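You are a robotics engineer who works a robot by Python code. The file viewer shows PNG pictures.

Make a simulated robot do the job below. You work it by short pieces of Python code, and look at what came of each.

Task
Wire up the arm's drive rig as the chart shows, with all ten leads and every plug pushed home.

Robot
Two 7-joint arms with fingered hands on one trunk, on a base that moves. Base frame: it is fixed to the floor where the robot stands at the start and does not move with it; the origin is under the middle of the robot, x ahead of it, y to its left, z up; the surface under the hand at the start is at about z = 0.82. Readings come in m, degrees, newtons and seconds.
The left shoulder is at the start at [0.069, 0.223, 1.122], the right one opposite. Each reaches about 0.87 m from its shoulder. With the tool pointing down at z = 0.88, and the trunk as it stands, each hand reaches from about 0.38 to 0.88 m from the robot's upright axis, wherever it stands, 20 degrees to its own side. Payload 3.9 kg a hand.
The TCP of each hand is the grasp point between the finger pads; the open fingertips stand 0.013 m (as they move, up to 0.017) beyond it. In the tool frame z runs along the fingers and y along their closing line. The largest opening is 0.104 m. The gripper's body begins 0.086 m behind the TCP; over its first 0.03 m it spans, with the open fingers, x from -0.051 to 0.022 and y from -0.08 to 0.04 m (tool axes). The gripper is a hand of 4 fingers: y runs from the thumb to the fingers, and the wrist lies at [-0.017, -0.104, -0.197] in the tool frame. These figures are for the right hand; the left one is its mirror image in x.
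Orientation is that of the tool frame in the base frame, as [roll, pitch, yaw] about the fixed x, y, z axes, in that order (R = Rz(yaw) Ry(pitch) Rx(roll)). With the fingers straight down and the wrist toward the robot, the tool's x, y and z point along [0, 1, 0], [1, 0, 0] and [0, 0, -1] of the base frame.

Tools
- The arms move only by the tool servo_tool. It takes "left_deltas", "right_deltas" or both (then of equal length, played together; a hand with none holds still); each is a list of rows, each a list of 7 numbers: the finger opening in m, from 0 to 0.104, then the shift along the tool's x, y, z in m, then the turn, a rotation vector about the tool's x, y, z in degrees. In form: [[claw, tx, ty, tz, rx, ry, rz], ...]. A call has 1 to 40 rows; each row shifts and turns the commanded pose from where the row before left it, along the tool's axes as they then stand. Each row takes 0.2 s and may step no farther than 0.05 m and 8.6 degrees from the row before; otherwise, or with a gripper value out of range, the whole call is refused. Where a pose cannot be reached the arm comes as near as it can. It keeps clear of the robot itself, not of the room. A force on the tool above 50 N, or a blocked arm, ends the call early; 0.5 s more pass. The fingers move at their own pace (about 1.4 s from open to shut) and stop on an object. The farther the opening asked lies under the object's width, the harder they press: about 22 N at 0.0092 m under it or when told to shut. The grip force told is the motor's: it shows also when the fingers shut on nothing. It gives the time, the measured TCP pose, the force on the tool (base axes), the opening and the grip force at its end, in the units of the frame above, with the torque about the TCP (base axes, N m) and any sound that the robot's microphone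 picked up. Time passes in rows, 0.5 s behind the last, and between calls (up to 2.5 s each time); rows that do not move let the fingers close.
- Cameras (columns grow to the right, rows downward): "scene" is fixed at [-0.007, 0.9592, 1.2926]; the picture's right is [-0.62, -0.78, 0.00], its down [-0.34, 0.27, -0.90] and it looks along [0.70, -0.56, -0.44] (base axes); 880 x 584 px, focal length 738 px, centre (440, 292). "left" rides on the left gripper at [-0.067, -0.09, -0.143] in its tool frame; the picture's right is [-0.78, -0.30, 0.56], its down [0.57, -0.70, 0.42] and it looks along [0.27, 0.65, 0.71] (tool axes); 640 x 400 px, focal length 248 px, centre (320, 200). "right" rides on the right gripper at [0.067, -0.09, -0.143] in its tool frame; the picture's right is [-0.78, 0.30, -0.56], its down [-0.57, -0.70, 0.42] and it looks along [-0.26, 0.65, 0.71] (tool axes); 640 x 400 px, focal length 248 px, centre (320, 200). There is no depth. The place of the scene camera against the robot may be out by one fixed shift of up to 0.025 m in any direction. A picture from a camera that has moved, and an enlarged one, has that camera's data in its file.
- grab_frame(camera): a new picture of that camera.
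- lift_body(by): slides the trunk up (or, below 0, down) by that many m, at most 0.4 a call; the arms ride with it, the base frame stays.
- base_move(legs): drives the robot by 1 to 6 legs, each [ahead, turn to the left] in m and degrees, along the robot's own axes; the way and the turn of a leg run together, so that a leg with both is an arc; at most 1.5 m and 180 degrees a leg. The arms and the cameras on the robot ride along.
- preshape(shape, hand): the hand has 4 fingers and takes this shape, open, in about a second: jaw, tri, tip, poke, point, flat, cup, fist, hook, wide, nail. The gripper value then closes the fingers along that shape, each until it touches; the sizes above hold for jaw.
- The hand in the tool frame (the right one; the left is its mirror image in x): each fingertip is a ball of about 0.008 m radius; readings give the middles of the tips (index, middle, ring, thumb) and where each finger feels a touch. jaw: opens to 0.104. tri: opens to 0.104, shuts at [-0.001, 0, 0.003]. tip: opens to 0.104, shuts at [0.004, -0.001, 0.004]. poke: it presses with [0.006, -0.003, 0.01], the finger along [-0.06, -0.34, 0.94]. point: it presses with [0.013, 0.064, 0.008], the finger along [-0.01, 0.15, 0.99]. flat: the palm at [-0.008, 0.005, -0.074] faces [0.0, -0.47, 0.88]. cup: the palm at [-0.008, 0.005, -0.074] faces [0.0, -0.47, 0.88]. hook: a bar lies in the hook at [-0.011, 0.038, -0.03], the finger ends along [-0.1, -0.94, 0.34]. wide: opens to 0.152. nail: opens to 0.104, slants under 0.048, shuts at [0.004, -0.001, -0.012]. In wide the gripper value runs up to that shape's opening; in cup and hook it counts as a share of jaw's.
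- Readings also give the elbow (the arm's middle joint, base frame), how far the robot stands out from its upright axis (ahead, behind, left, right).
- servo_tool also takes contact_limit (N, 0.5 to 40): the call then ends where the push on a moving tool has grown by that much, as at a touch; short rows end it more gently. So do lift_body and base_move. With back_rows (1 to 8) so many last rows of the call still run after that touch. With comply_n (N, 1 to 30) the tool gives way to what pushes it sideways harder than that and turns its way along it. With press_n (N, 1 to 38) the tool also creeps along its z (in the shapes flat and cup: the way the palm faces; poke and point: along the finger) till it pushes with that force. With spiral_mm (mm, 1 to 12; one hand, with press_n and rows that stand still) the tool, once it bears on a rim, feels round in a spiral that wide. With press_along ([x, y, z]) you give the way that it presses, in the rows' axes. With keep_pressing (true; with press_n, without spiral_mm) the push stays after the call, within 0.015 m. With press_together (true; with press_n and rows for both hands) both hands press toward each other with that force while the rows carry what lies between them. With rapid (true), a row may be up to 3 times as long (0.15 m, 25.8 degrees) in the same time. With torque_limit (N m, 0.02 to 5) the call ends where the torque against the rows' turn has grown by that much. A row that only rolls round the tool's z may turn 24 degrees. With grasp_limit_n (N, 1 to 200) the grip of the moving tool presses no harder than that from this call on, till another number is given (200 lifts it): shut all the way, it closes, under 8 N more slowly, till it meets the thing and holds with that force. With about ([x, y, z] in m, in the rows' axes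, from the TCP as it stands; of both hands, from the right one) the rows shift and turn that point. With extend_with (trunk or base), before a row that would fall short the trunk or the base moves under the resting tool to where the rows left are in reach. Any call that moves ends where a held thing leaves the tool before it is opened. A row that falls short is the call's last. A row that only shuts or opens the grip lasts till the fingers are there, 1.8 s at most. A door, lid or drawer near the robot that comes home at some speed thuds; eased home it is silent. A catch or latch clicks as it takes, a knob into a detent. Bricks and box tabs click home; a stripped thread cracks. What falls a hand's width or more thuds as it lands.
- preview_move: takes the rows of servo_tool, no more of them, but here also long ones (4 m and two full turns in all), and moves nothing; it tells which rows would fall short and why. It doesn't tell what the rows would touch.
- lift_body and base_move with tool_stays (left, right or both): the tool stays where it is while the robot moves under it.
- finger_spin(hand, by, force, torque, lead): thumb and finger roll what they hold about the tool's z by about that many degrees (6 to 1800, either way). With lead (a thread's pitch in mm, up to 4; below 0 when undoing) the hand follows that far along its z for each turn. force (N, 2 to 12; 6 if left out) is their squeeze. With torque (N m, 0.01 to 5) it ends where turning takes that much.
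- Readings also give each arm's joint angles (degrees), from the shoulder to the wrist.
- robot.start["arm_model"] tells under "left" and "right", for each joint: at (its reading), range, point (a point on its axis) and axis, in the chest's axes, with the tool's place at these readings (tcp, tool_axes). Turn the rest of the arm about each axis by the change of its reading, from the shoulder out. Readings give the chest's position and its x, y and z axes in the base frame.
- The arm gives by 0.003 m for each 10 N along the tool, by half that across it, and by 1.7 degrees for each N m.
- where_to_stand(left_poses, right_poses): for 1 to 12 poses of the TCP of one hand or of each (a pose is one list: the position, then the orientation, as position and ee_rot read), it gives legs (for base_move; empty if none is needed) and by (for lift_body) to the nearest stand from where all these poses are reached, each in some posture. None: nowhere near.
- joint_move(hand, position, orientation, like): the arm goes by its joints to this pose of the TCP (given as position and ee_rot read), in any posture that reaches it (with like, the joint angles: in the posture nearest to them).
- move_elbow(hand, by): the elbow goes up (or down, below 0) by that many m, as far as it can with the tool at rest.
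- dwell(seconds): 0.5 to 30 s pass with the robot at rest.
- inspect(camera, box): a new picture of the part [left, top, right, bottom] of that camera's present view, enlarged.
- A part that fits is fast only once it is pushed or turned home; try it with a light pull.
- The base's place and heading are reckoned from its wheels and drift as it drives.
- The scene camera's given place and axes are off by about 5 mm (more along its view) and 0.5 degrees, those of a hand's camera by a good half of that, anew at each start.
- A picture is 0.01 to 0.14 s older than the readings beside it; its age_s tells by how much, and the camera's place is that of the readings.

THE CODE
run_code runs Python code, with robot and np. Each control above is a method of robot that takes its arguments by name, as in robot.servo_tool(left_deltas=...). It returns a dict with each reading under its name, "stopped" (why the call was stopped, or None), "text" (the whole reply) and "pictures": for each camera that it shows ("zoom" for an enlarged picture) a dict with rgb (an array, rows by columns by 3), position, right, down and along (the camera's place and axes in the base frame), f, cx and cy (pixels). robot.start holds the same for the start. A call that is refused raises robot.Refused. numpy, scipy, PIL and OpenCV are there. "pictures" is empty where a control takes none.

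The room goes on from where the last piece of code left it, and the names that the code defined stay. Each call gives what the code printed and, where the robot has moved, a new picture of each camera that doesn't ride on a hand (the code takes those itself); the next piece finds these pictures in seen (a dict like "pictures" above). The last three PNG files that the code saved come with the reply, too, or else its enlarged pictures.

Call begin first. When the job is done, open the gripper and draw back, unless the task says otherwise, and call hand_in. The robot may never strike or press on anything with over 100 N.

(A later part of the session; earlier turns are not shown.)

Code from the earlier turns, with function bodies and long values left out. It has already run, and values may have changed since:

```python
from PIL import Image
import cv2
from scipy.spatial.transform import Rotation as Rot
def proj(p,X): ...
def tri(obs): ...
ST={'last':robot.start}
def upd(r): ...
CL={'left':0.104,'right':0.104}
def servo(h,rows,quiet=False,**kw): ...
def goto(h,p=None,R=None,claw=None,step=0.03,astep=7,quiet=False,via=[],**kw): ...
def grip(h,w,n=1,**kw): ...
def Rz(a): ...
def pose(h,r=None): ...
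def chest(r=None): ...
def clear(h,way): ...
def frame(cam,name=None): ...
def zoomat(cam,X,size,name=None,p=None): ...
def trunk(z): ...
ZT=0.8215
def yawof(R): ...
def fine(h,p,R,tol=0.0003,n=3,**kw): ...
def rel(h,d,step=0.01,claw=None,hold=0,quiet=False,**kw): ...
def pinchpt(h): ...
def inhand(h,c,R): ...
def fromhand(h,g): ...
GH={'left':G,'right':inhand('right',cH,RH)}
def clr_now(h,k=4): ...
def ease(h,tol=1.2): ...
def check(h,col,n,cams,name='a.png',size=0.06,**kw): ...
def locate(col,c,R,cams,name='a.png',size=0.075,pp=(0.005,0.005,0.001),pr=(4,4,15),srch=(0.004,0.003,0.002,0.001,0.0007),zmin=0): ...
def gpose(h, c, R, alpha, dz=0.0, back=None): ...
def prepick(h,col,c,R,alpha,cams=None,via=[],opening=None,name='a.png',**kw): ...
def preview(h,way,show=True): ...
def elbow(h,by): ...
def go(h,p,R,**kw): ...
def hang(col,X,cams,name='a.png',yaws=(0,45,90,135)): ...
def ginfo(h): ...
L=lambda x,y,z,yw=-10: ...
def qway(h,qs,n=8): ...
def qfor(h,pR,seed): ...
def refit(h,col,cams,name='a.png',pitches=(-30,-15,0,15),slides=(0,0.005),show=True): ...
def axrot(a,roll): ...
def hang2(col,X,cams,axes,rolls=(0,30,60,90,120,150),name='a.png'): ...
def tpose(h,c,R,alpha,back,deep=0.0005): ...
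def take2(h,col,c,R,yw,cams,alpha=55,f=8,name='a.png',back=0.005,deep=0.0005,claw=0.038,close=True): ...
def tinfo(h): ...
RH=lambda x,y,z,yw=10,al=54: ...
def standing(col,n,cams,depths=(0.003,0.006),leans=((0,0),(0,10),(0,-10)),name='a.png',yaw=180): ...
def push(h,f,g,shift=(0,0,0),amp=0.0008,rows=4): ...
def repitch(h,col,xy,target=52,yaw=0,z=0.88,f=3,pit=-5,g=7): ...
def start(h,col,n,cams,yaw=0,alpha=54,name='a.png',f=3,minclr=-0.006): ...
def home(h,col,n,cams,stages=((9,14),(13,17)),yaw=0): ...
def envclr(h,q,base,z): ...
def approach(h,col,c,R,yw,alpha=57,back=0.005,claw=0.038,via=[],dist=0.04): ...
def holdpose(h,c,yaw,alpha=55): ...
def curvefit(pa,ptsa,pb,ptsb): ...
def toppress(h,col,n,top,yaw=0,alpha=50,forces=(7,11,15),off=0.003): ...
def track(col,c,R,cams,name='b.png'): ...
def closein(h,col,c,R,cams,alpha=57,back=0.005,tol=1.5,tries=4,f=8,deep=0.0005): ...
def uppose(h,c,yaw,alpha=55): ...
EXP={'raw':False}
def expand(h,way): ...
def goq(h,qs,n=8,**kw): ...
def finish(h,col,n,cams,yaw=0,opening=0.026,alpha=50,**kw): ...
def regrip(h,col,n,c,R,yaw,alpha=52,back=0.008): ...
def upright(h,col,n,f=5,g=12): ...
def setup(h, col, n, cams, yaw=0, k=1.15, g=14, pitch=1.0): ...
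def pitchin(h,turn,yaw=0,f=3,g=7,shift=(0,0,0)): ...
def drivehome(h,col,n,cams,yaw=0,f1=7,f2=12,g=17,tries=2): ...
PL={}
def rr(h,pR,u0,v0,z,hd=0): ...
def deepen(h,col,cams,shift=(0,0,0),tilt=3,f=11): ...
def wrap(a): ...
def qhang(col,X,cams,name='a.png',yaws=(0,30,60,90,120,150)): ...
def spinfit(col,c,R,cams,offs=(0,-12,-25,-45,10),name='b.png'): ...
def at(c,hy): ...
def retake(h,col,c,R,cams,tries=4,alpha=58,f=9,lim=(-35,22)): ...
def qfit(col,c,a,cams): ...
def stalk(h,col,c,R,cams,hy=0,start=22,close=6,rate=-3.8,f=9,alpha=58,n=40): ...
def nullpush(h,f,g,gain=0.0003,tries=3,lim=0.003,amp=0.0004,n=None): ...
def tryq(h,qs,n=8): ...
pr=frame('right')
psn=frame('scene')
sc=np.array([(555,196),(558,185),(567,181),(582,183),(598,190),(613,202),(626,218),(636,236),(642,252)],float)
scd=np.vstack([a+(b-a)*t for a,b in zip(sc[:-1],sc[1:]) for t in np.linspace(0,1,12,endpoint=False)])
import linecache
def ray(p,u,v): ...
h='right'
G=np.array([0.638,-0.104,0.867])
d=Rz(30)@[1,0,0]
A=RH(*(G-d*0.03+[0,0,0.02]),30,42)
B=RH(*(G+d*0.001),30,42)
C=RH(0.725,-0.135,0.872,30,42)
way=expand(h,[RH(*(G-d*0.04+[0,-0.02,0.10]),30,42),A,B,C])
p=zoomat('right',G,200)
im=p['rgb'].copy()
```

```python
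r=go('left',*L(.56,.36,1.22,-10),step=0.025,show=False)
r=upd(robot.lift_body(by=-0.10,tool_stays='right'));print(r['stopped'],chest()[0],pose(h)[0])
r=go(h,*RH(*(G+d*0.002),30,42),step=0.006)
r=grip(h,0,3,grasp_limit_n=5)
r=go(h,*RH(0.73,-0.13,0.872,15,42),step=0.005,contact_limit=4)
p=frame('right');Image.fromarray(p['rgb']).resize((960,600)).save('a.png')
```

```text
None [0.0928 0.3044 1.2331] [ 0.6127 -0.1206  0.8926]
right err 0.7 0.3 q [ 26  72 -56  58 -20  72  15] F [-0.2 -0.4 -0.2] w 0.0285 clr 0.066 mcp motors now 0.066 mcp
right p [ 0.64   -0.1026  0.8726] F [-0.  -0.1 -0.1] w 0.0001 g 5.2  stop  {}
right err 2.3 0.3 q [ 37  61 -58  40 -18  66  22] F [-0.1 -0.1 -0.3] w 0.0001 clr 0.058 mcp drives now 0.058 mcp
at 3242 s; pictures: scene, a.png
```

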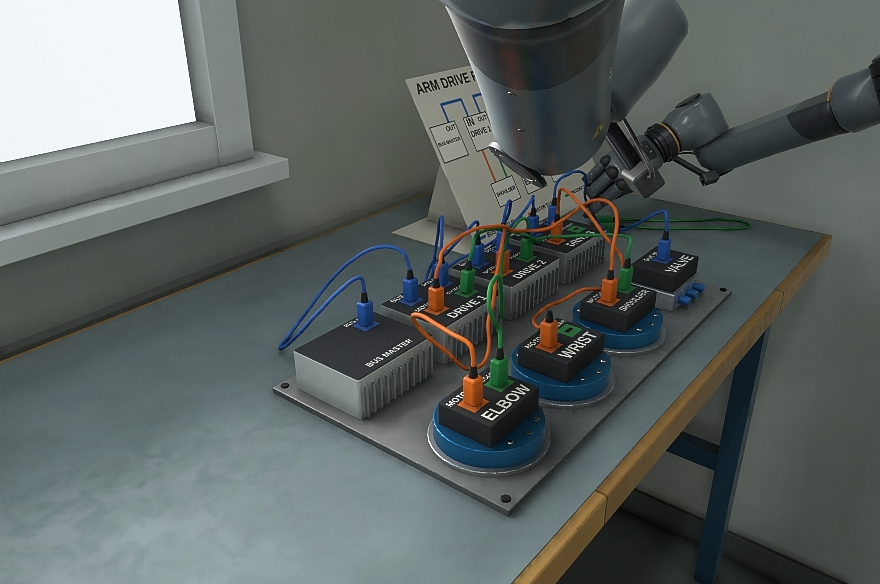

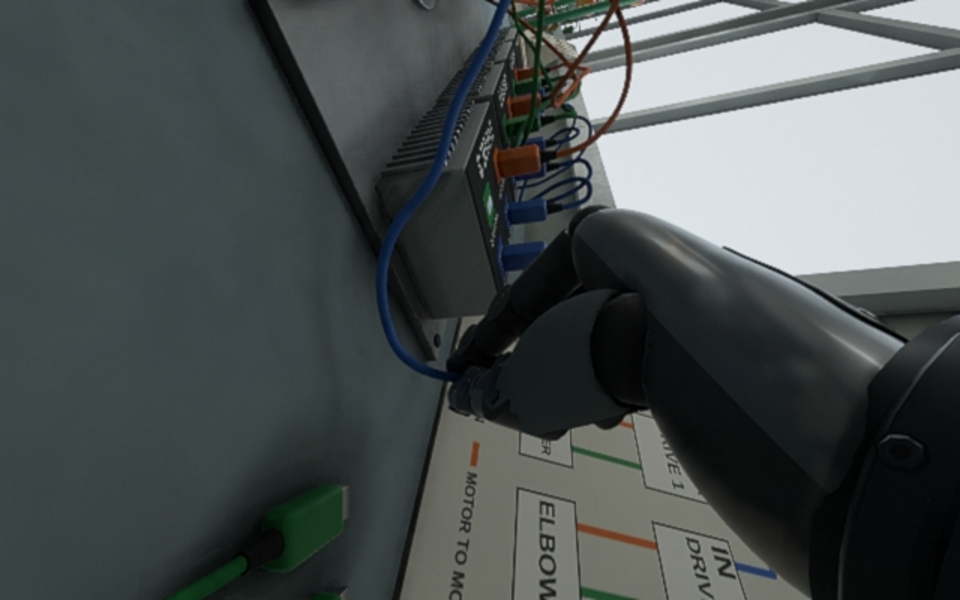

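```python
r=go(h,*RH(0.735,-0.122,0.853,15,42),step=0.004,contact_limit=3)
upd(robot.dwell(seconds=4))
r=grip(h,0.03,2,quiet=True)
r=go(h,*RH(0.69,-0.145,0.90,15,42),step=0.008,via=[RH(0.71,-0.13,0.865,15,42)])
r=go(h,*RH(0.64,-0.17,1.00,15,42),step=0.012)
p=frame('right');Image.fromarray(p['rgb']).resize((960,600)).save('a.png')
```

```text
right err 1.5 0.2 q [ 38  56 -59  34 -18  67  20] F [-0.4  0.1 -0.5] w 0.0001 clr 0.038 mcp drives now 0.038 mcp
right err 1.8 0.3 q [ 29  71 -53  54 -17  64  24] F [-0.1 -0.2  0.2] w 0.0304 clr 0.054 mcp drives now 0.094 mcp
right err 2.3 0.2 q [ 17  91 -44  73 -10  63  27] F [-0.3 -0.  -0.3] w 0.0304 clr 0.097 fore wallR now 0.114 fore
at 3255 s; pictures: scene, a.png
```

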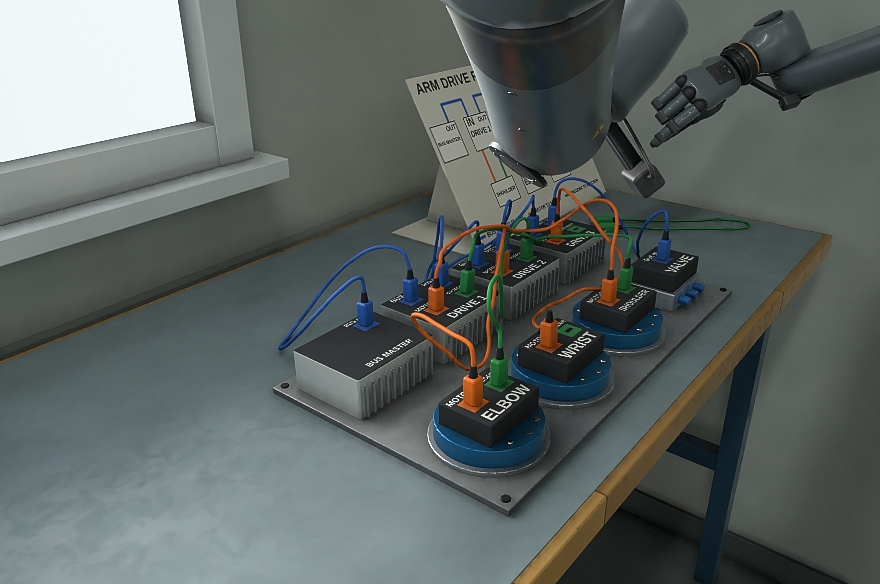

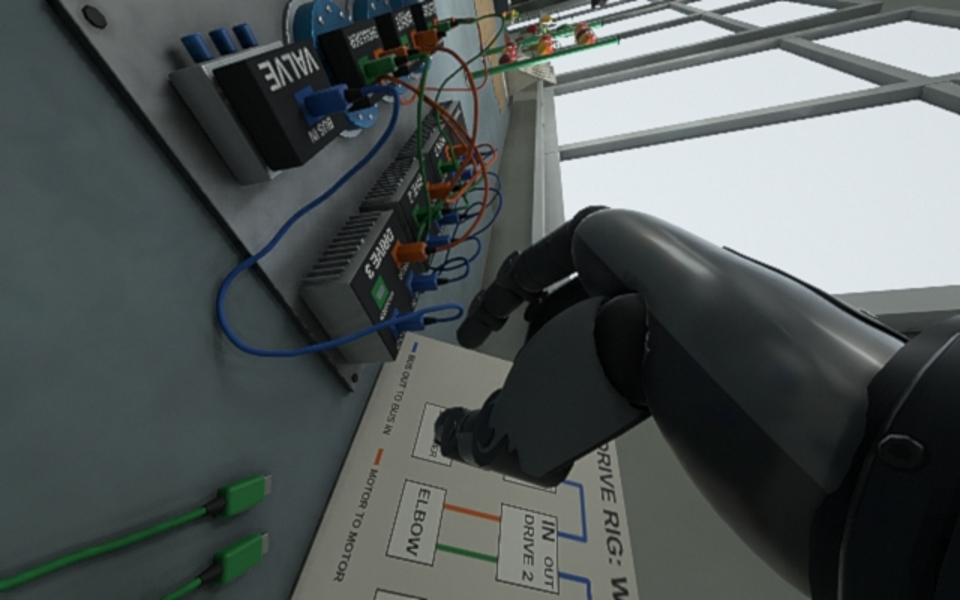

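```python
c,R,info=locate('g',*PL['g1'],['right'],'b.png',pp=(0.005,0.005,0.0004),pr=(2,2,15))
p,Rt=gpose(h,c,R,57,0.0)
via=[(p+[-0.04,0.02,0.16],Rt)]
way=expand(h,via+[(p+[0,0,0.05],Rt),(p,Rt)]);print(preview(h,way,show=False)['text'][:200],clear(h,way))
```

```text
plug [ 0.7231 -0.1952  0.8279] yaw 39.3 pitch/roll [-1.  -0.5] 85 / 92 sd [0.4 0.2 0.4 1.1 1.1 0.4]
right hand would fall short: row 19, 20, 21, 22, 23, 24, 25 (row 19: joint 5, 7 at its end (1 is at the shoulder); short by 0.001 m and 3.0 degrees; another posture of the arm reaches the last pose; w ((np.float64(0.042), 'rmcp', 'table', 19, 20), (array([  66.6579,   77.8817, -118.9274,   80.5101,   16.0053,  -17.4367,  171.    ]), np.float64(0.00021107299460511265)))
at 3255 s; pictures: scene, b.png
```

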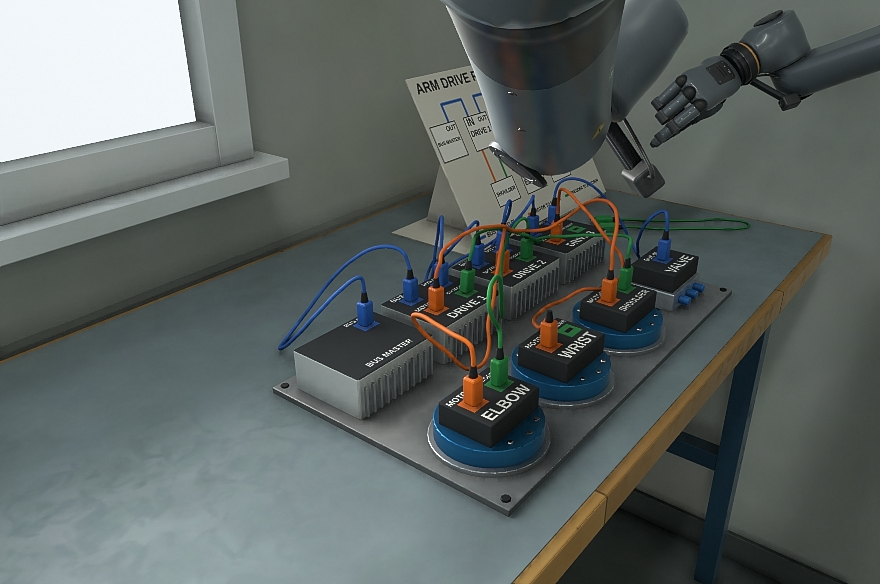

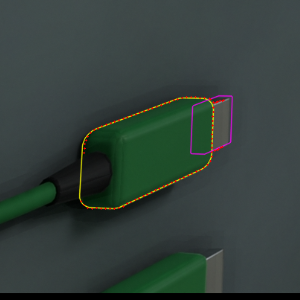

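```python
q=qfor(h,(p+[-0.03,0,0.12],Rt),[5,50,-5,85,20,-50,90]);print(q.round())
tryq(h,[q],10)
```

```text
[  4.  53.  -1. 100.  31. -66.  91.]
every row is in reach ((np.float64(0.113), 'fore', 'wallR', 0, 20), (array([  3.3539,  56.2243,  -2.401 , 100.5823,  32.7609, -64.2525,  92.7272]), np.float64(1.1440443883930227e-05)))
[[0.68, -0.16, 1.01], [0.75, -0.16, 1.03], [0.77, -0.18, 1.03], [0.76, -0.2, 1.01], [0.72, -0.21, 0.97]]
at 3255 s; pictures: scene
```

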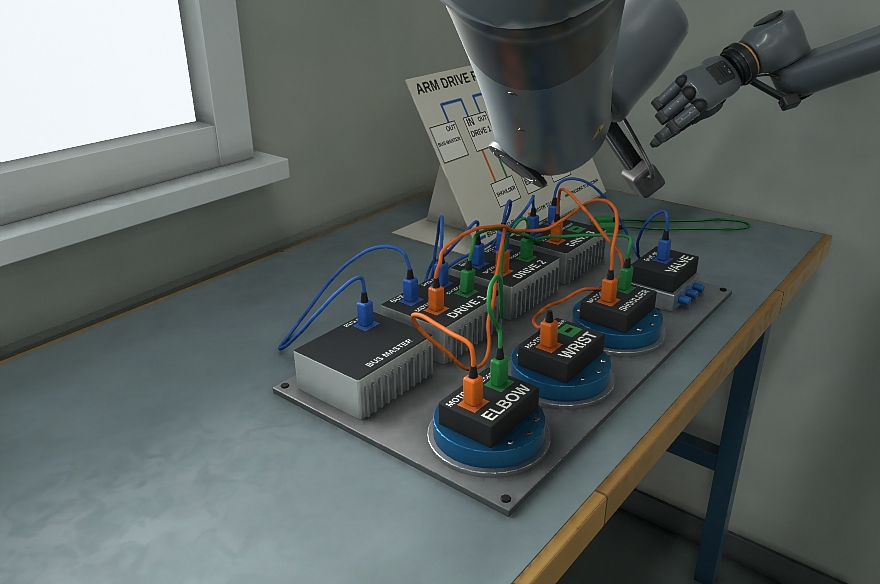

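```python
r=goq(h,[q],n=10,step=0.015)
way=expand(h,[(p+[0,0,0.05],Rt),(p,Rt)]);print(preview(h,way,show=False)['text'][:100],clear(h,way))
out=prepick(h,'g',c,R,57,opening=0.0235,step=0.012)
```

```text
right err 0.6 0.3 q [  3  56  -2 101  33 -65  92] F [-0.1  0.2  0.3] w 0.0304 clr 0.113 fore wallR now 0.153 thumb
every row is in reach
right fingertips at the last pose, as now bent (base frame): [[0.769, -0.032,  ((np.float64(0.042), 'rmcp', 'table', 3, 4), (array([  9.7614,  46.6651, -12.9044,  80.887 ,  24.0322, -49.5234,  92.3908]), np.float64(1.660099066551891e-05)))
right err 0.6 0.1 q [  4  51  -6  90  30 -55  90] F [ 0.1 -0.6 -0. ] w 0.0232 clr 0.092 rmcp table now 0.091 rmcp
plug [ 0.7226 -0.1929  0.8279] yaw 39.3 pitch/roll [-0.8  0. ] 94 / 95 sd [0.2 0.1 0.4 1.5 1.6 0.6]
at 3264 s; pictures: scene, a.png
```

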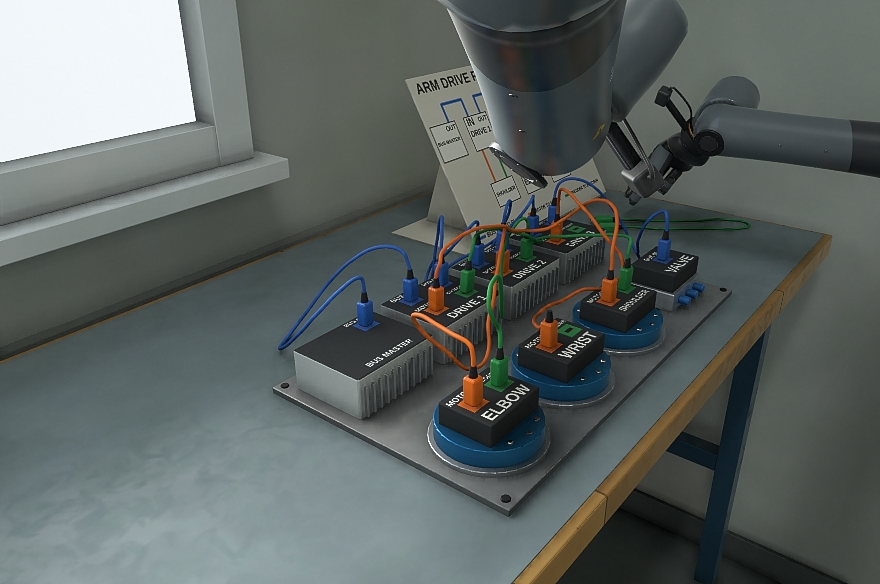

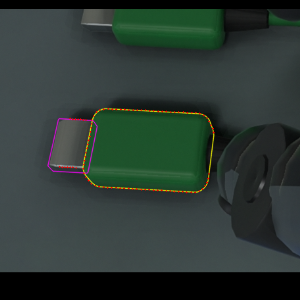

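```python
def pick2(h,col,c,R,cams,tilt=3,f=11,side=0.0005):
    p,Rt=gpose(h,c,R,57,0.0,0.005);s=1 if h=='right' else -1;Y=Rz(yawof(R))
    Q=Rot.from_rotvec(-s*tilt*Y@[1,0,0],degrees=True).as_matrix();g=c.copy();g[2]=ZT+0.01
    p=g+Q@(p-g)+Y@[0,side,0];Rt=Q@Rt
    goto(h,p+[0,0,0.025],Rt,quiet=True,step=0.01);print(fine(h,p+[0,0,0.016],Rt,tol=0.0006,n=2))
    r=rel(h,[0,0,-0.021],step=0.002,contact_limit=2,quiet=True)
    a=[float(x) for x in pose(h)[1].T@[0,0,-1.]]
    servo(h,[[CL[h],0,0,0,0,0,0]]*3,press_n=2,press_along=a,quiet=True)
    i,t=pinchpt(h);print('open',(Y.T@(i-c)*1000).round(1),(Y.T@(t-c)*1000).round(1))
    if max(i[2],t[2])>ZT+0.0135: print('HIGH');return None
    servo(h,[[0,0,0,0,0,0,0]]*4,press_n=2,press_along=a,grasp_limit_n=f)
    i,t=pinchpt(h);print('shut',(Y.T@(i-c)*1000).round(1),(Y.T@(t-c)*1000).round(1))
    GH[h]=inhand(h,c,R)
    ease(h,0.8);r=grip(h,0,2,grasp_limit_n=f+2)
    r=rel(h,[0,0,0.004],step=0.001,hold=2);r=rel(h,[0,0,0.036],step=0.005,hold=1)
    check(h,col,None,cams,'a.png',zmin=0);ginfo(h);tinfo(h)
c,R=out
pick2(h,'g',c,R,['right'])
```

```text
(array([ 0.3, -0.8,  2.4]), 0.48)
open [ -5.7 -21.8   2.7] [-2.7 18.9  3.7]
right p [ 0.7155 -0.2004  0.8322] F [0.1 1.  2. ] w 0.0119 g 5.1 i--t stop  {}
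shut [ -4.  -16.3   3.3] [-3.9 14.5  3.5]
eased F [-0.2  0.4  0.8] [ 0.7155 -0.1995  0.8328]
right p [ 0.7157 -0.1994  0.8329] F [0.2 0.4 0.5] w 0.0143 g 5.5 i--t stop  {}
right p [ 0.7149 -0.1983  0.8356] F [ 0.   0.1 -0.5] w 0.0143 g 6.0 i--t stop  {}
right p [ 0.7149 -0.2015  0.873 ] F [-0.1  0.1 -0.1] w 0.0143 g 6.2 i--t stop  {}
tip [ 0.7219 -0.1922  0.8677] axis [0.747 0.663 0.042] nyaw -176.4 65 / 66 sd [0.3 0.2 0.8 2.2 2.5 1.3] shift [] align []
right alpha 59.5 side tilt -2.5 normal vs closing 1.6 pinch in plug [-6.1 -2.7  5. ]
contacts in plug [array([ -6.8, -11.3,   4.5]), array([-4.8,  6.6,  5.2])]
at 3277 s; pictures: scene, a.png
```

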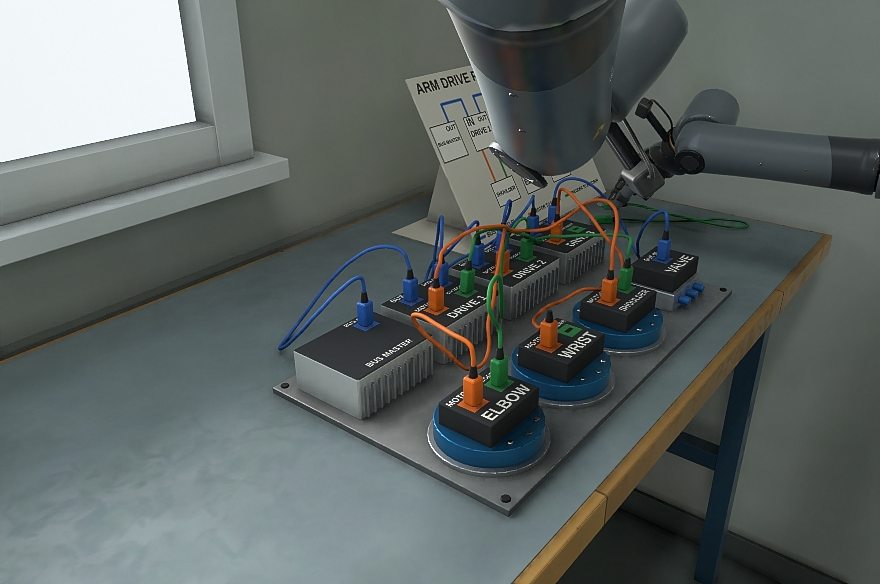

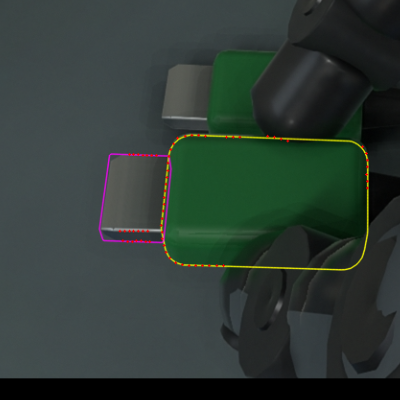

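```python
p,Rt=pose(h)
r=go(h,p+[-0.04,0.0,0.12],Rt,step=0.012)
tg=holdpose(h,[.64,-.15,1.12],40)
way=expand(h,[tg]);print(preview(h,way,show=False)['text'][:150],clear(h,way))
```

```text
right err 2.5 0.0 q [  0  57   3 108  31 -68  93] F [-0.1  0.5  0.1] w 0.0142 clr 0.099 fore plugs now 0.178 thumb
right hand would fall short: row 9, 10, 11, 12, 13, 14, 15, 16, 17, 18, 19, 20, 21, 22, 23, 24, 25, 26, 27, 35, 36, 37, 38, 39, 40 (row 9: the arm is  ((np.float64(0.014), 'fore', 'plugs', 29, 40), (array([  72.6957,   89.7327, -126.8752,   70.9529,  -90.6975,  -95.8625, -124.384 ]), np.float64(0.0001166098771831074)))
at 3281 s; pictures: scene
```

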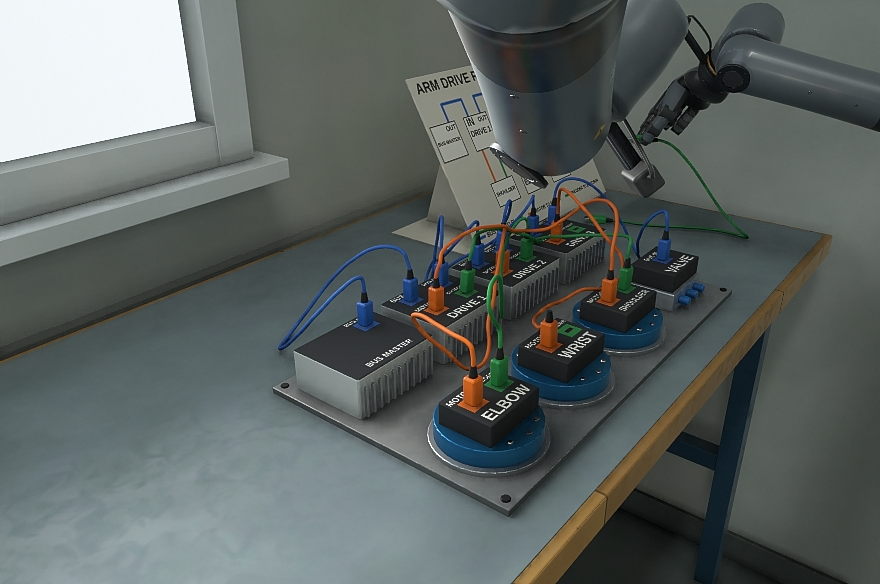

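```python
trunk(1.32)
q=qfor(h,holdpose(h,[.65,-.16,1.20],40),[-5,50,0,90,5,55,75]);print(q.round())
way=qway(h,[q],12);print(np.array([w[0] for w in way[::2]]).round(2).tolist())
p0=pose(h)[0];pe=way[-1][0]
w1=[(p0+(pe-p0)*(i+1)/len(way),w[1]) for i,w in enumerate(way)]
EXP['raw']=True
try:
    w2=expand(h,w1);print(preview(h,w2,show=False)['text'][:100],clear(h,w2))
    r=go(h,*w1[-1],via=w1[:-1],step=0.015,minclr=0.04)
finally: EXP['raw']=False
check(h,'g',None,['right'],'a.png',zmin=0);ginfo(h);tinfo(h)
```

```text
chest [0.0943 0.3035 1.3228] None
[-2. 47.  3. 77.  9. 58. 70.]
[[0.7, -0.2, 1.09], [0.73, -0.21, 1.12], [0.74, -0.21, 1.15], [0.74, -0.21, 1.17], [0.71, -0.19, 1.19], [0.67, -0.17, 1.2]]
every row is in reach
right fingertips at the last pose, as now bent (base frame): [[0.672, 0.003, 1 ((np.float64(0.145), 'wrist', 'wallR', 11, 12), (array([-3.4651, 51.1917, -0.4751, 78.6514, 16.2031, 58.5783, 66.17  ]), np.float64(7.683043940635655e-05)))
right err 1.1 0.4 q [-4 52 -1 79 17 58 66] F [ 0.2  0.  -0.8] w 0.0142 clr 0.145 wrist wallR now 0.146 wrist
tip [ 0.6536 -0.1529  1.1994] axis [-0.197  0.98   0.009] nyaw -168.6 73 / 73 sd [0.8 0.2 0.3 1.2 1.8 2.8] shift [] align []
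right alpha 61.5 side tilt 0.2 normal vs closing 4.0 pinch in plug [-5.5 -1.2  5. ]
contacts in plug [array([-5.2, -9.6,  5. ]), array([-5.6,  8. ,  5.1])]
at 3290 s; pictures: scene, a.png
```

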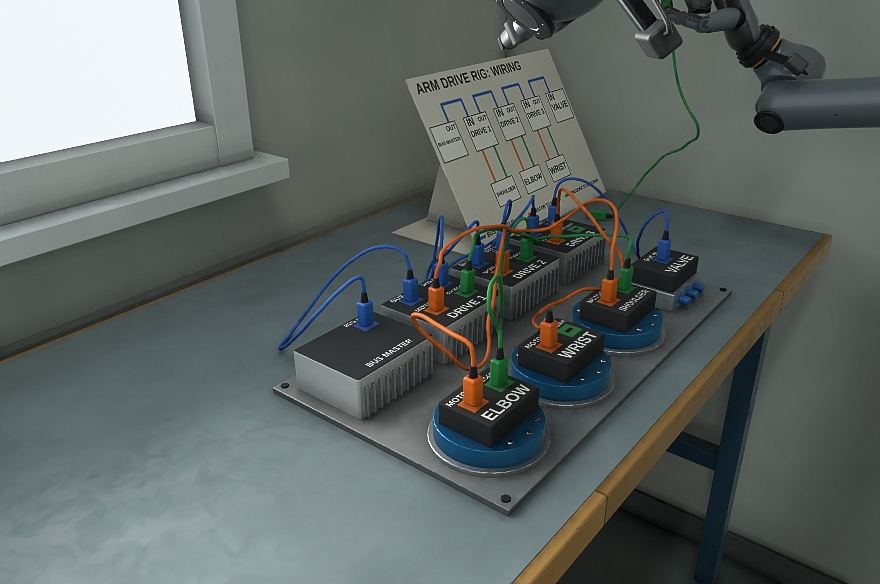

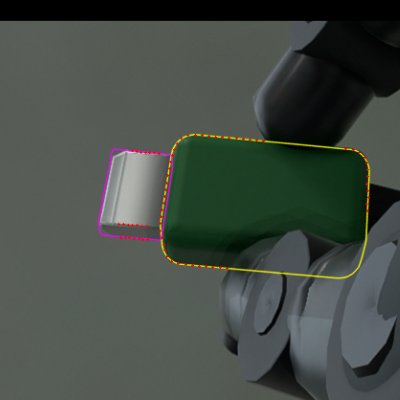

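```python
trunk(1.45)
r=go(h,*holdpose(h,[.66,-.15,1.52],40),step=0.008)
r=go('left',*L(.55,.32,1.13,-10),step=0.02,claw=0.038)
r=elbow('left',-0.15)
r=go(h,*holdpose(h,[.68,.20,1.58],25),step=0.007,minclr=0.05)
for k in range(2):
    upd(robot.dwell(seconds=[14,5][k]))
    cl,Rl=fromhand(h,GH[h]);hp=cl-Rl[:,0]*0.04;hp[2]=1.10;print(hp)
    out=hang('g',hp,['left','scene'],yaws=(0,30,60,90,120,150),name=['b.png','a.png'][k]);print(ST['last']['t'])
```

```text
chest [0.0941 0.3026 1.4482] None
right err 1.9 0.6 q [-3 64 12 95 20 38 77] F [-0.1  0.2 -0.3] w 0.0143 clr 0.148 wrist wallR now 0.153 wrist
left err 1.4 0.2 q [  78   62 -124  122  -59  -44   84] F [ 0.2 -0.1 -0. ] w 0.0361 clr 0.221 thumb plugs now 0.221 thumb
elbow [0.2704 0.7622 1.3135] [ 22  63 -70 124 -44 -22  38] None
right err 1.8 0.3 q [ 23   4 -14 125 -24 -23  50] F [-0.2 -0.2 -0.1] w 0.0143 clr 0.151 fore other palm now 0.281 elbow
[0.6817 0.1645 1.1   ]
not found [array([297.2618, 137.6302]), None]
3330.5
[0.6817 0.1645 1.1   ]
not found [array([297.75  , 137.6435]), None]
3335.6
at 3336 s; pictures: scene, b.png, a.png
```

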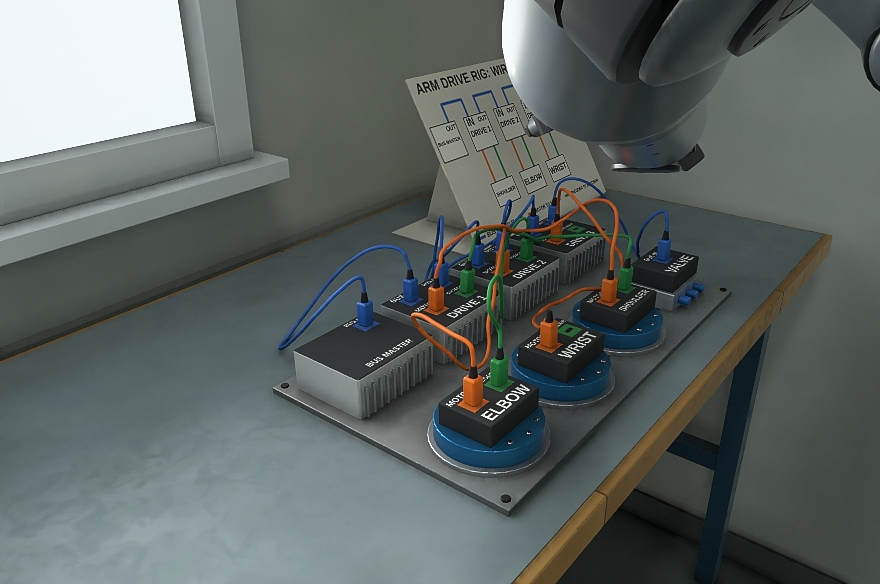

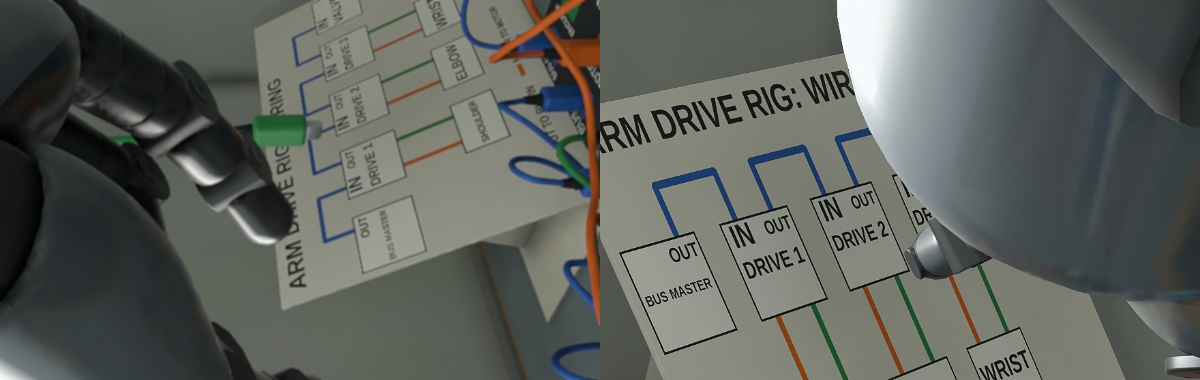

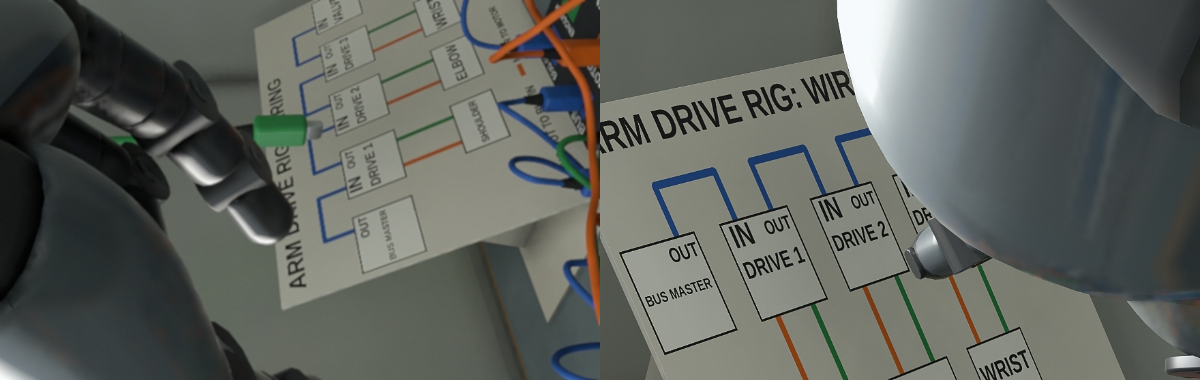

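```python
r=elbow('left',-0.14)
r=go('left',*L(.57,.22,1.12,-5),step=0.015);clr_now('left',1)
out=hang('g',[0.68,0.165,1.11],['left','scene'],yaws=(0,30,60,90,120,150))
```

```text
elbow [0.0831 0.581  1.1753] [-20  15 -33 134  26 -42 -78] None
left err 2.2 0.1 q [ -9   7 -49 116  -8 -35 -48] F [-0.   0.1  0.3] w 0.0359 clr 0.09 fore other fore now 0.212 thumb
[(np.float64(0.212), 'thumb', 'plugs')]
not found [None, array([524.9746, 278.7566])]
at 3340 s; pictures: scene, a.png
```

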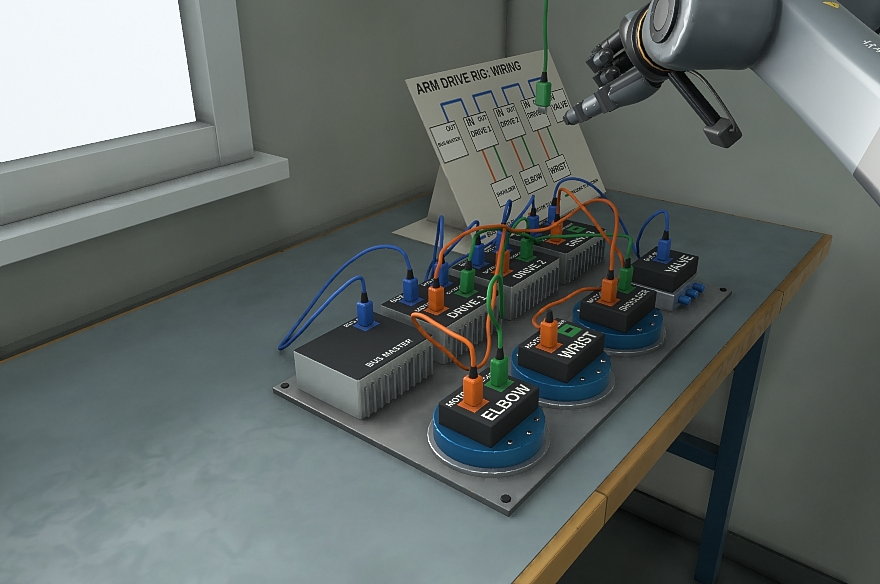

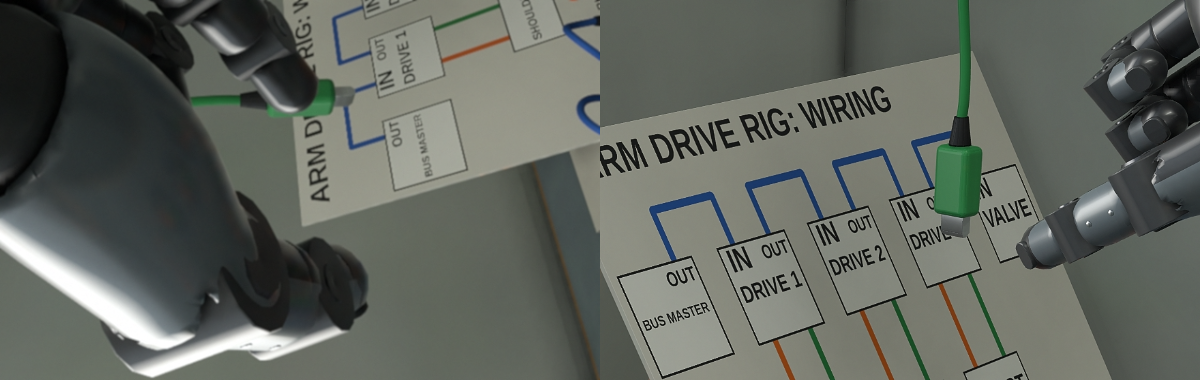

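```python
r=go('left',*L(.58,.19,1.125,-15),step=0.015)
out=hang('g',[0.675,0.145,1.12],['left','scene'],yaws=(0,30,60,90,120,150))
```

```text
left err 2.4 0.2 q [  3  15 -50 116   7 -35 -49] F [ 0.3 -0.  -0. ] w 0.0359 clr 0.088 palm other fore now 0.222 thumb
tri [0.6803 0.1209 1.1076] [0.0002 0.0002]
[(134, 123, 170, 74), (28, 105, 158, 51), (76, 169, 203, 133), (76, 169, 203, 133), (76, 169, 203, 133), (135, 116, 171, 59)]
hang [0.6814 0.1202 1.1078] [-0.   -0.01 -1.  ] nyaw 76
at 3342 s; pictures: scene, a.png
```

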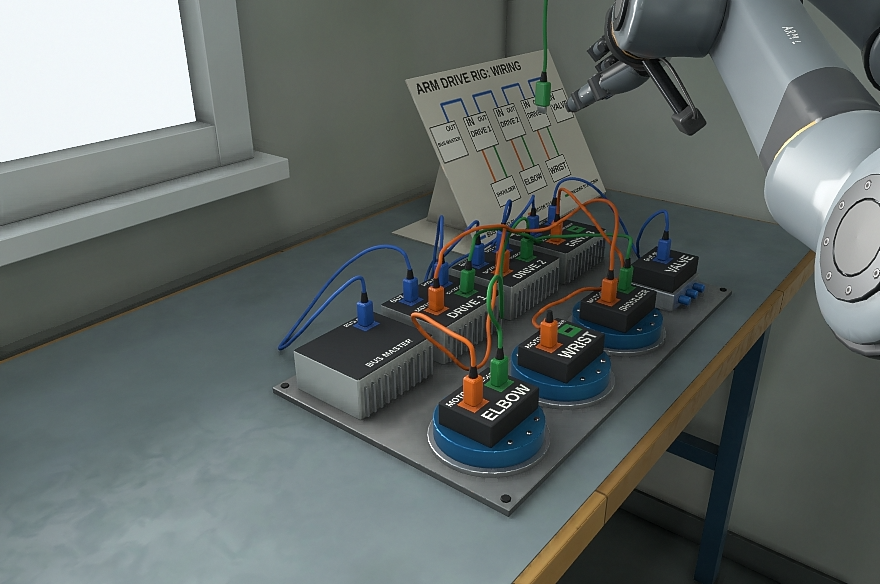

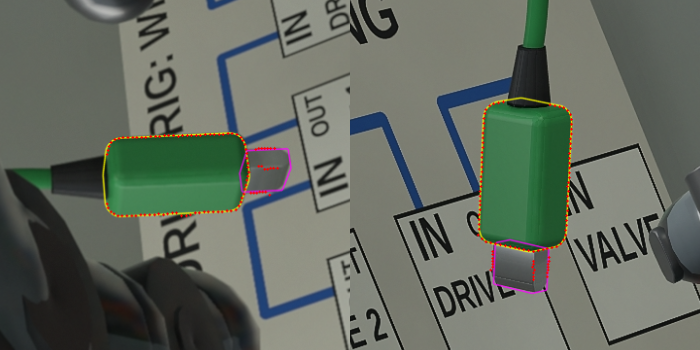

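```python
r=go('left',*L(.56,.33,1.11,-10),step=0.015)
r=elbow('right',0.12)
tg=holdpose('right',[.73,.31,1.575],-25);way=expand('right',[tg]);print(preview('right',way,show=False)['text'][:150],clear('right',way))
r=go('right',*tg,step=0.006,minclr=0.06)
for k in range(2):
    upd(robot.dwell(seconds=[12,5][k]))
    cl,Rl=fromhand('right',GH['right']);hp=cl-Rl[:,0]*0.07;hp[2]=1.105;print(hp)
    out=hang('g',hp,['left','scene'],yaws=(0,30,60,90,120,150),name=['b.png','a.png'][k]);print(ST['last']['t'])
```

```text
left err 2.1 0.2 q [ -9  37 -42 129  13 -25 -48] F [ 0.1  0.5 -0.3] w 0.0359 clr 0.106 palm other fore now 0.202 thumb
elbow [ 0.3219 -0.1196  1.3058] [ 32  50 -27 121 -53 -38 119] None
every row is in reach
right fingertips at the last pose, as now bent (base frame): [[0.632, 0.477, 1.588], [0.569, 0.475, 1.569], [0.56, 0.459, 1.561] ((np.float64(0.129), 'fore', 'other palm', 5, 6), (array([ 64.3211,   9.7194, -49.8969,  78.9266, -70.1608, -92.1011,  89.2335]), np.float64(0.0001251599856010792)))
right err 2.3 0.3 q [ 63   8 -48  79 -72 -91  89] F [-0.4 -0.3 -0.2] w 0.0118 clr 0.129 fore other palm now 0.343 elbow
[0.6813 0.2687 1.105 ]
tri [0.6683 0.2582 1.0975] [0.0016 0.0016]
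[(173, 135, 151, 119), (40, 124, 166, 73), (76, 163, 204, 120), (76, 163, 204, 120), (116, 100, 154, 45), (133, 119, 152, 84)]
hang [0.6692 0.2602 1.0994] [-0.02  0.01 -1.  ] nyaw 76
3364.8
[0.6813 0.2687 1.105 ]
tri [0.668  0.2574 1.098 ] [0.0015 0.0015]
[(173, 130, 149, 111), (40, 125, 168, 72), (76, 164, 204, 122), (76, 165, 204, 124), (116, 101, 153, 48), (134, 121, 156, 83)]
hang [0.6685 0.2598 1.0998] [-0.02  0.01 -1.  ] nyaw 76
3369.8
at 3370 s; pictures: scene, b.png, a.png
```

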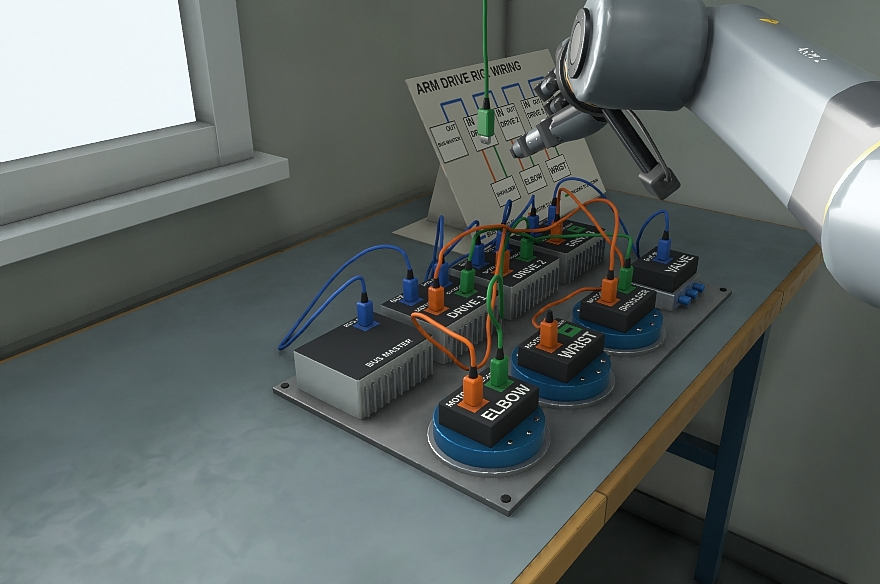

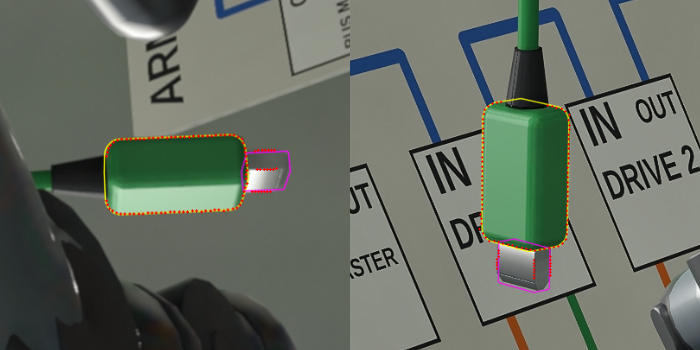

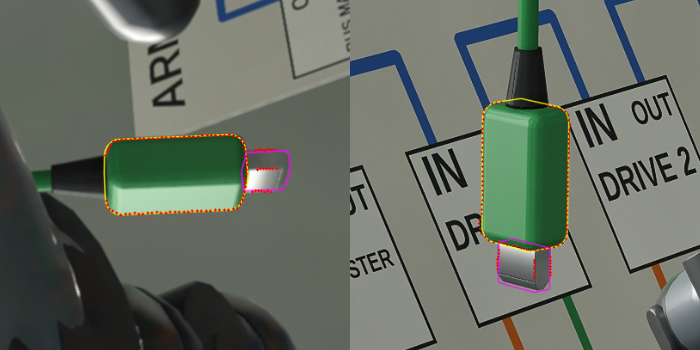

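```python
c1,R1=refit('right','g',['right'],pitches=(-15,0,15),slides=(0,));tinfo('right')
p=frame('right');Image.fromarray(p['rgb']).resize((960,600)).save('b.png')
```

```text
[66, 66, 66]
right alpha 61.3 side tilt 2.5 normal vs closing 1.3 pinch in plug [-4.  -0.4  3. ]
contacts in plug [array([-1.7, -9.1,  3. ]), array([-4.2, 10.2,  3.3])]
at 3370 s; pictures: a.png, b.png
```

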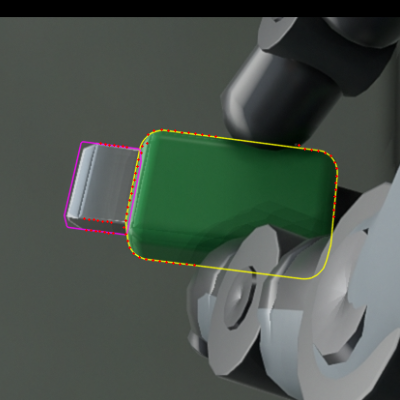

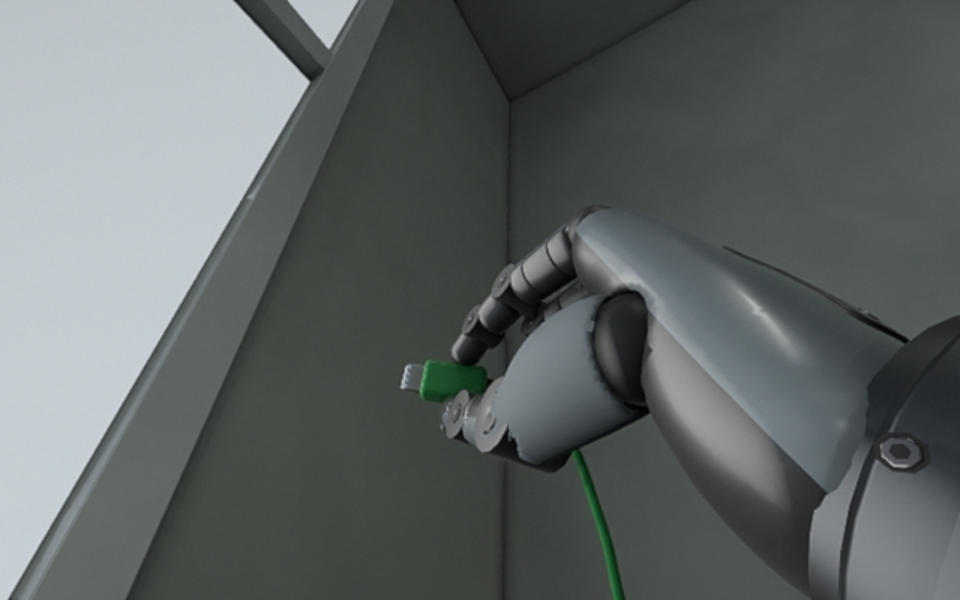

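```python
via=[holdpose('right',[.70,.30,1.58],25)]
tg=holdpose('right',[.65,.31,1.58],70);way=expand('right',via+[tg]);print(preview('right',way,show=False)['text'][:150],clear('right',way))
r=go('right',*tg,via=via,step=0.005,minclr=0.06)
for k in range(2):
    upd(robot.dwell(seconds=[12,5][k]))
    cl,Rl=fromhand('right',GH['right']);hp=cl-Rl[:,0]*0.07;hp[2]=1.105;print(hp)
    out=hang('g',hp,['left','scene'],yaws=(0,30,60,90,120,150),name=['b.png','a.png'][k]);print(ST['last']['t'])
```

```text
right hand would fall short: row 5, 6, 7, 8, 9, 10, 11, 12, 13, 14, 15, 16, 17, 18, 19, 20, 21, 22, 23, 24, 25, 26, 27, 28, 29 (row 5: the arm would m ((np.float64(0.125), 'fore', 'other palm', 0, 37), (array([  53.5709,   62.293 ,  -37.9684,  104.6693, -121.6497,  -21.9341, -130.3099]), np.float64(2.1562932007071e-05)))
NOT REACHED: right hand would fall short: row 5, 6, 7, 8, 9, 10, 11, 12, 13, 14, 15, 16, 17, 18, 19, 20, 21, 22, 23, 24, 25, 26, 27, 28, 29 (row 5: the arm would meet the robot's body; short by 0.001 m and 8.0 degrees; another posture of the arm reaches the last pose; with extend_with the robot looks for a place from which the rows are in re
Traceback (most recent call last):
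  File "code404", line 3, in <module>
    r=go('right',*tg,via=via,step=0.005,minclr=0.06)
  File "code121", line 5, in go
    if r is None: raise Halt('move not done')
                  ^^^^^^^^^^^^^^^^^^^^^^^^^^^
Halt: move not done
at 3370 s; pictures: scene
```

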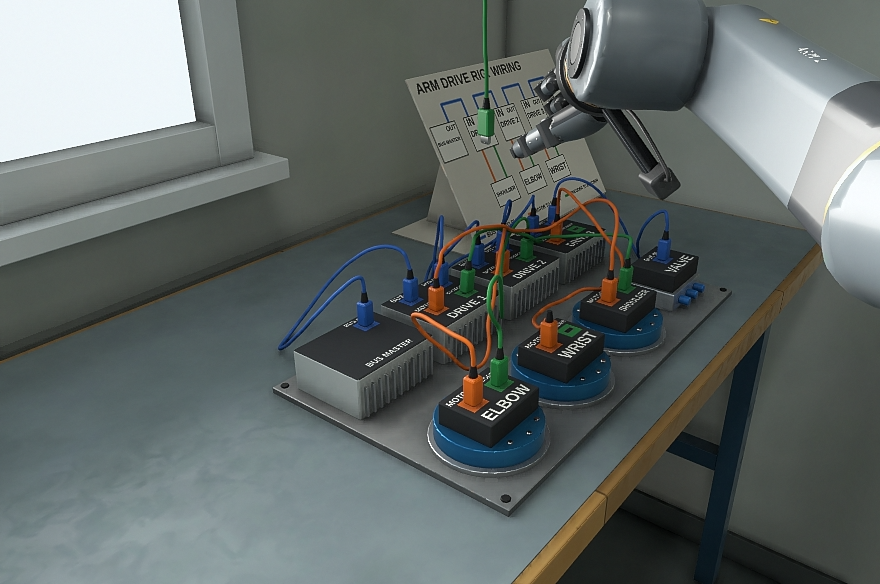

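```python
qa=[35,45,-28,118,-50,-36,115]
qb=qfor('right',holdpose('right',[.68,.28,1.58],65),[38,15,0,92,-60,30,125]);print(qb.round())
tryq('right',[qa,qb],8)
```

```text
[ 34.  23. -13. 102. -47.  17. 117.]
every row is in reach ((np.float64(0.135), 'fore', 'other rmcp', 0, 16), (array([ 33.5623,  17.4438,  -8.657 , 100.3057, -59.0248,  22.1923, 124.8299]), np.float64(2.6529520814586214e-05)))
[[0.74, 0.28, 1.57], [0.76, 0.24, 1.57], [0.75, 0.22, 1.58], [0.72, 0.21, 1.58], [0.7, 0.23, 1.59], [0.7, 0.25, 1.59], [0.7, 0.26, 1.59], [0.69, 0.27, 1.58]]
at 3370 s; pictures: scene
```

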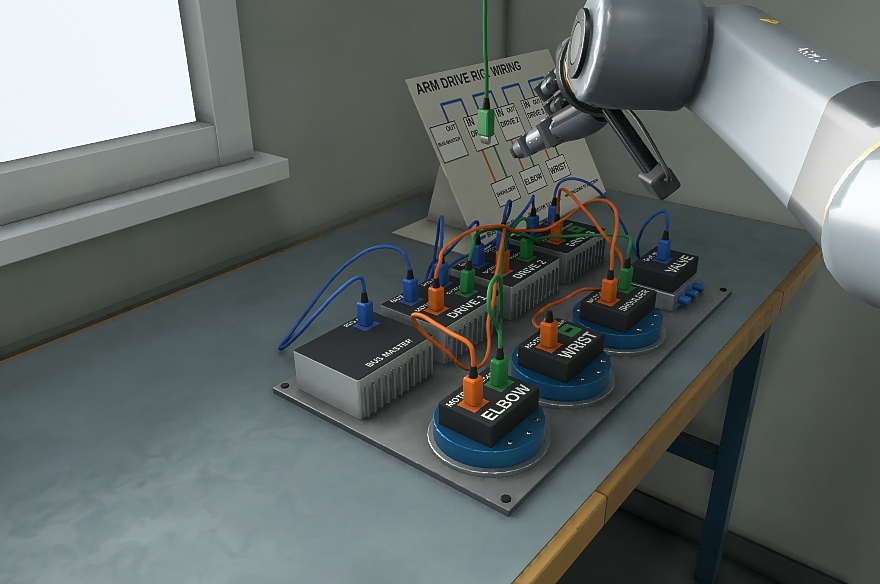

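```python
r=goq('right',[qa,qb],n=14,step=0.005,minclr=0.06)
for k in range(2):
    upd(robot.dwell(seconds=[12,5][k]))
    cl,Rl=fromhand('right',GH['right']);hp=cl-Rl[:,0]*0.07;hp[2]=1.105;print(hp)
    out=hang('g',hp,['left','scene'],yaws=(0,30,60,90,120,150),name=['b.png','a.png'][k]);print(ST['last']['t'])
```

```text
right err 2.6 0.4 q [ 34  20 -10 101 -56  20 124] F [ 0.2 -0.4 -0.9] w 0.0117 clr 0.131 fore other rmcp now 0.286 elbow
[0.7227 0.2285 1.105 ]
tri [0.7304 0.2172 1.1048] [0.0013 0.0013]
[(177, 130, 150, 110), (177, 131, 150, 112), (75, 165, 203, 123), (75, 164, 203, 121), (121, 132, 160, 101), (133, 134, 165, 96)]
hang [0.7292 0.2215 1.1058] [-0.01  0.01 -1.  ] nyaw 75
3395.5
[0.7227 0.2285 1.105 ]
tri [0.73   0.2176 1.1064] [0.0013 0.0013]
[(178, 136, 150, 121), (133, 115, 147, 79), (75, 166, 203, 126), (75, 165, 203, 124), (121, 130, 159, 99), (133, 128, 163, 87)]
hang [0.73   0.22   1.1076] [-0.01  0.   -1.  ] nyaw 75
3401.1
at 3401 s; pictures: scene, b.png, a.png
```

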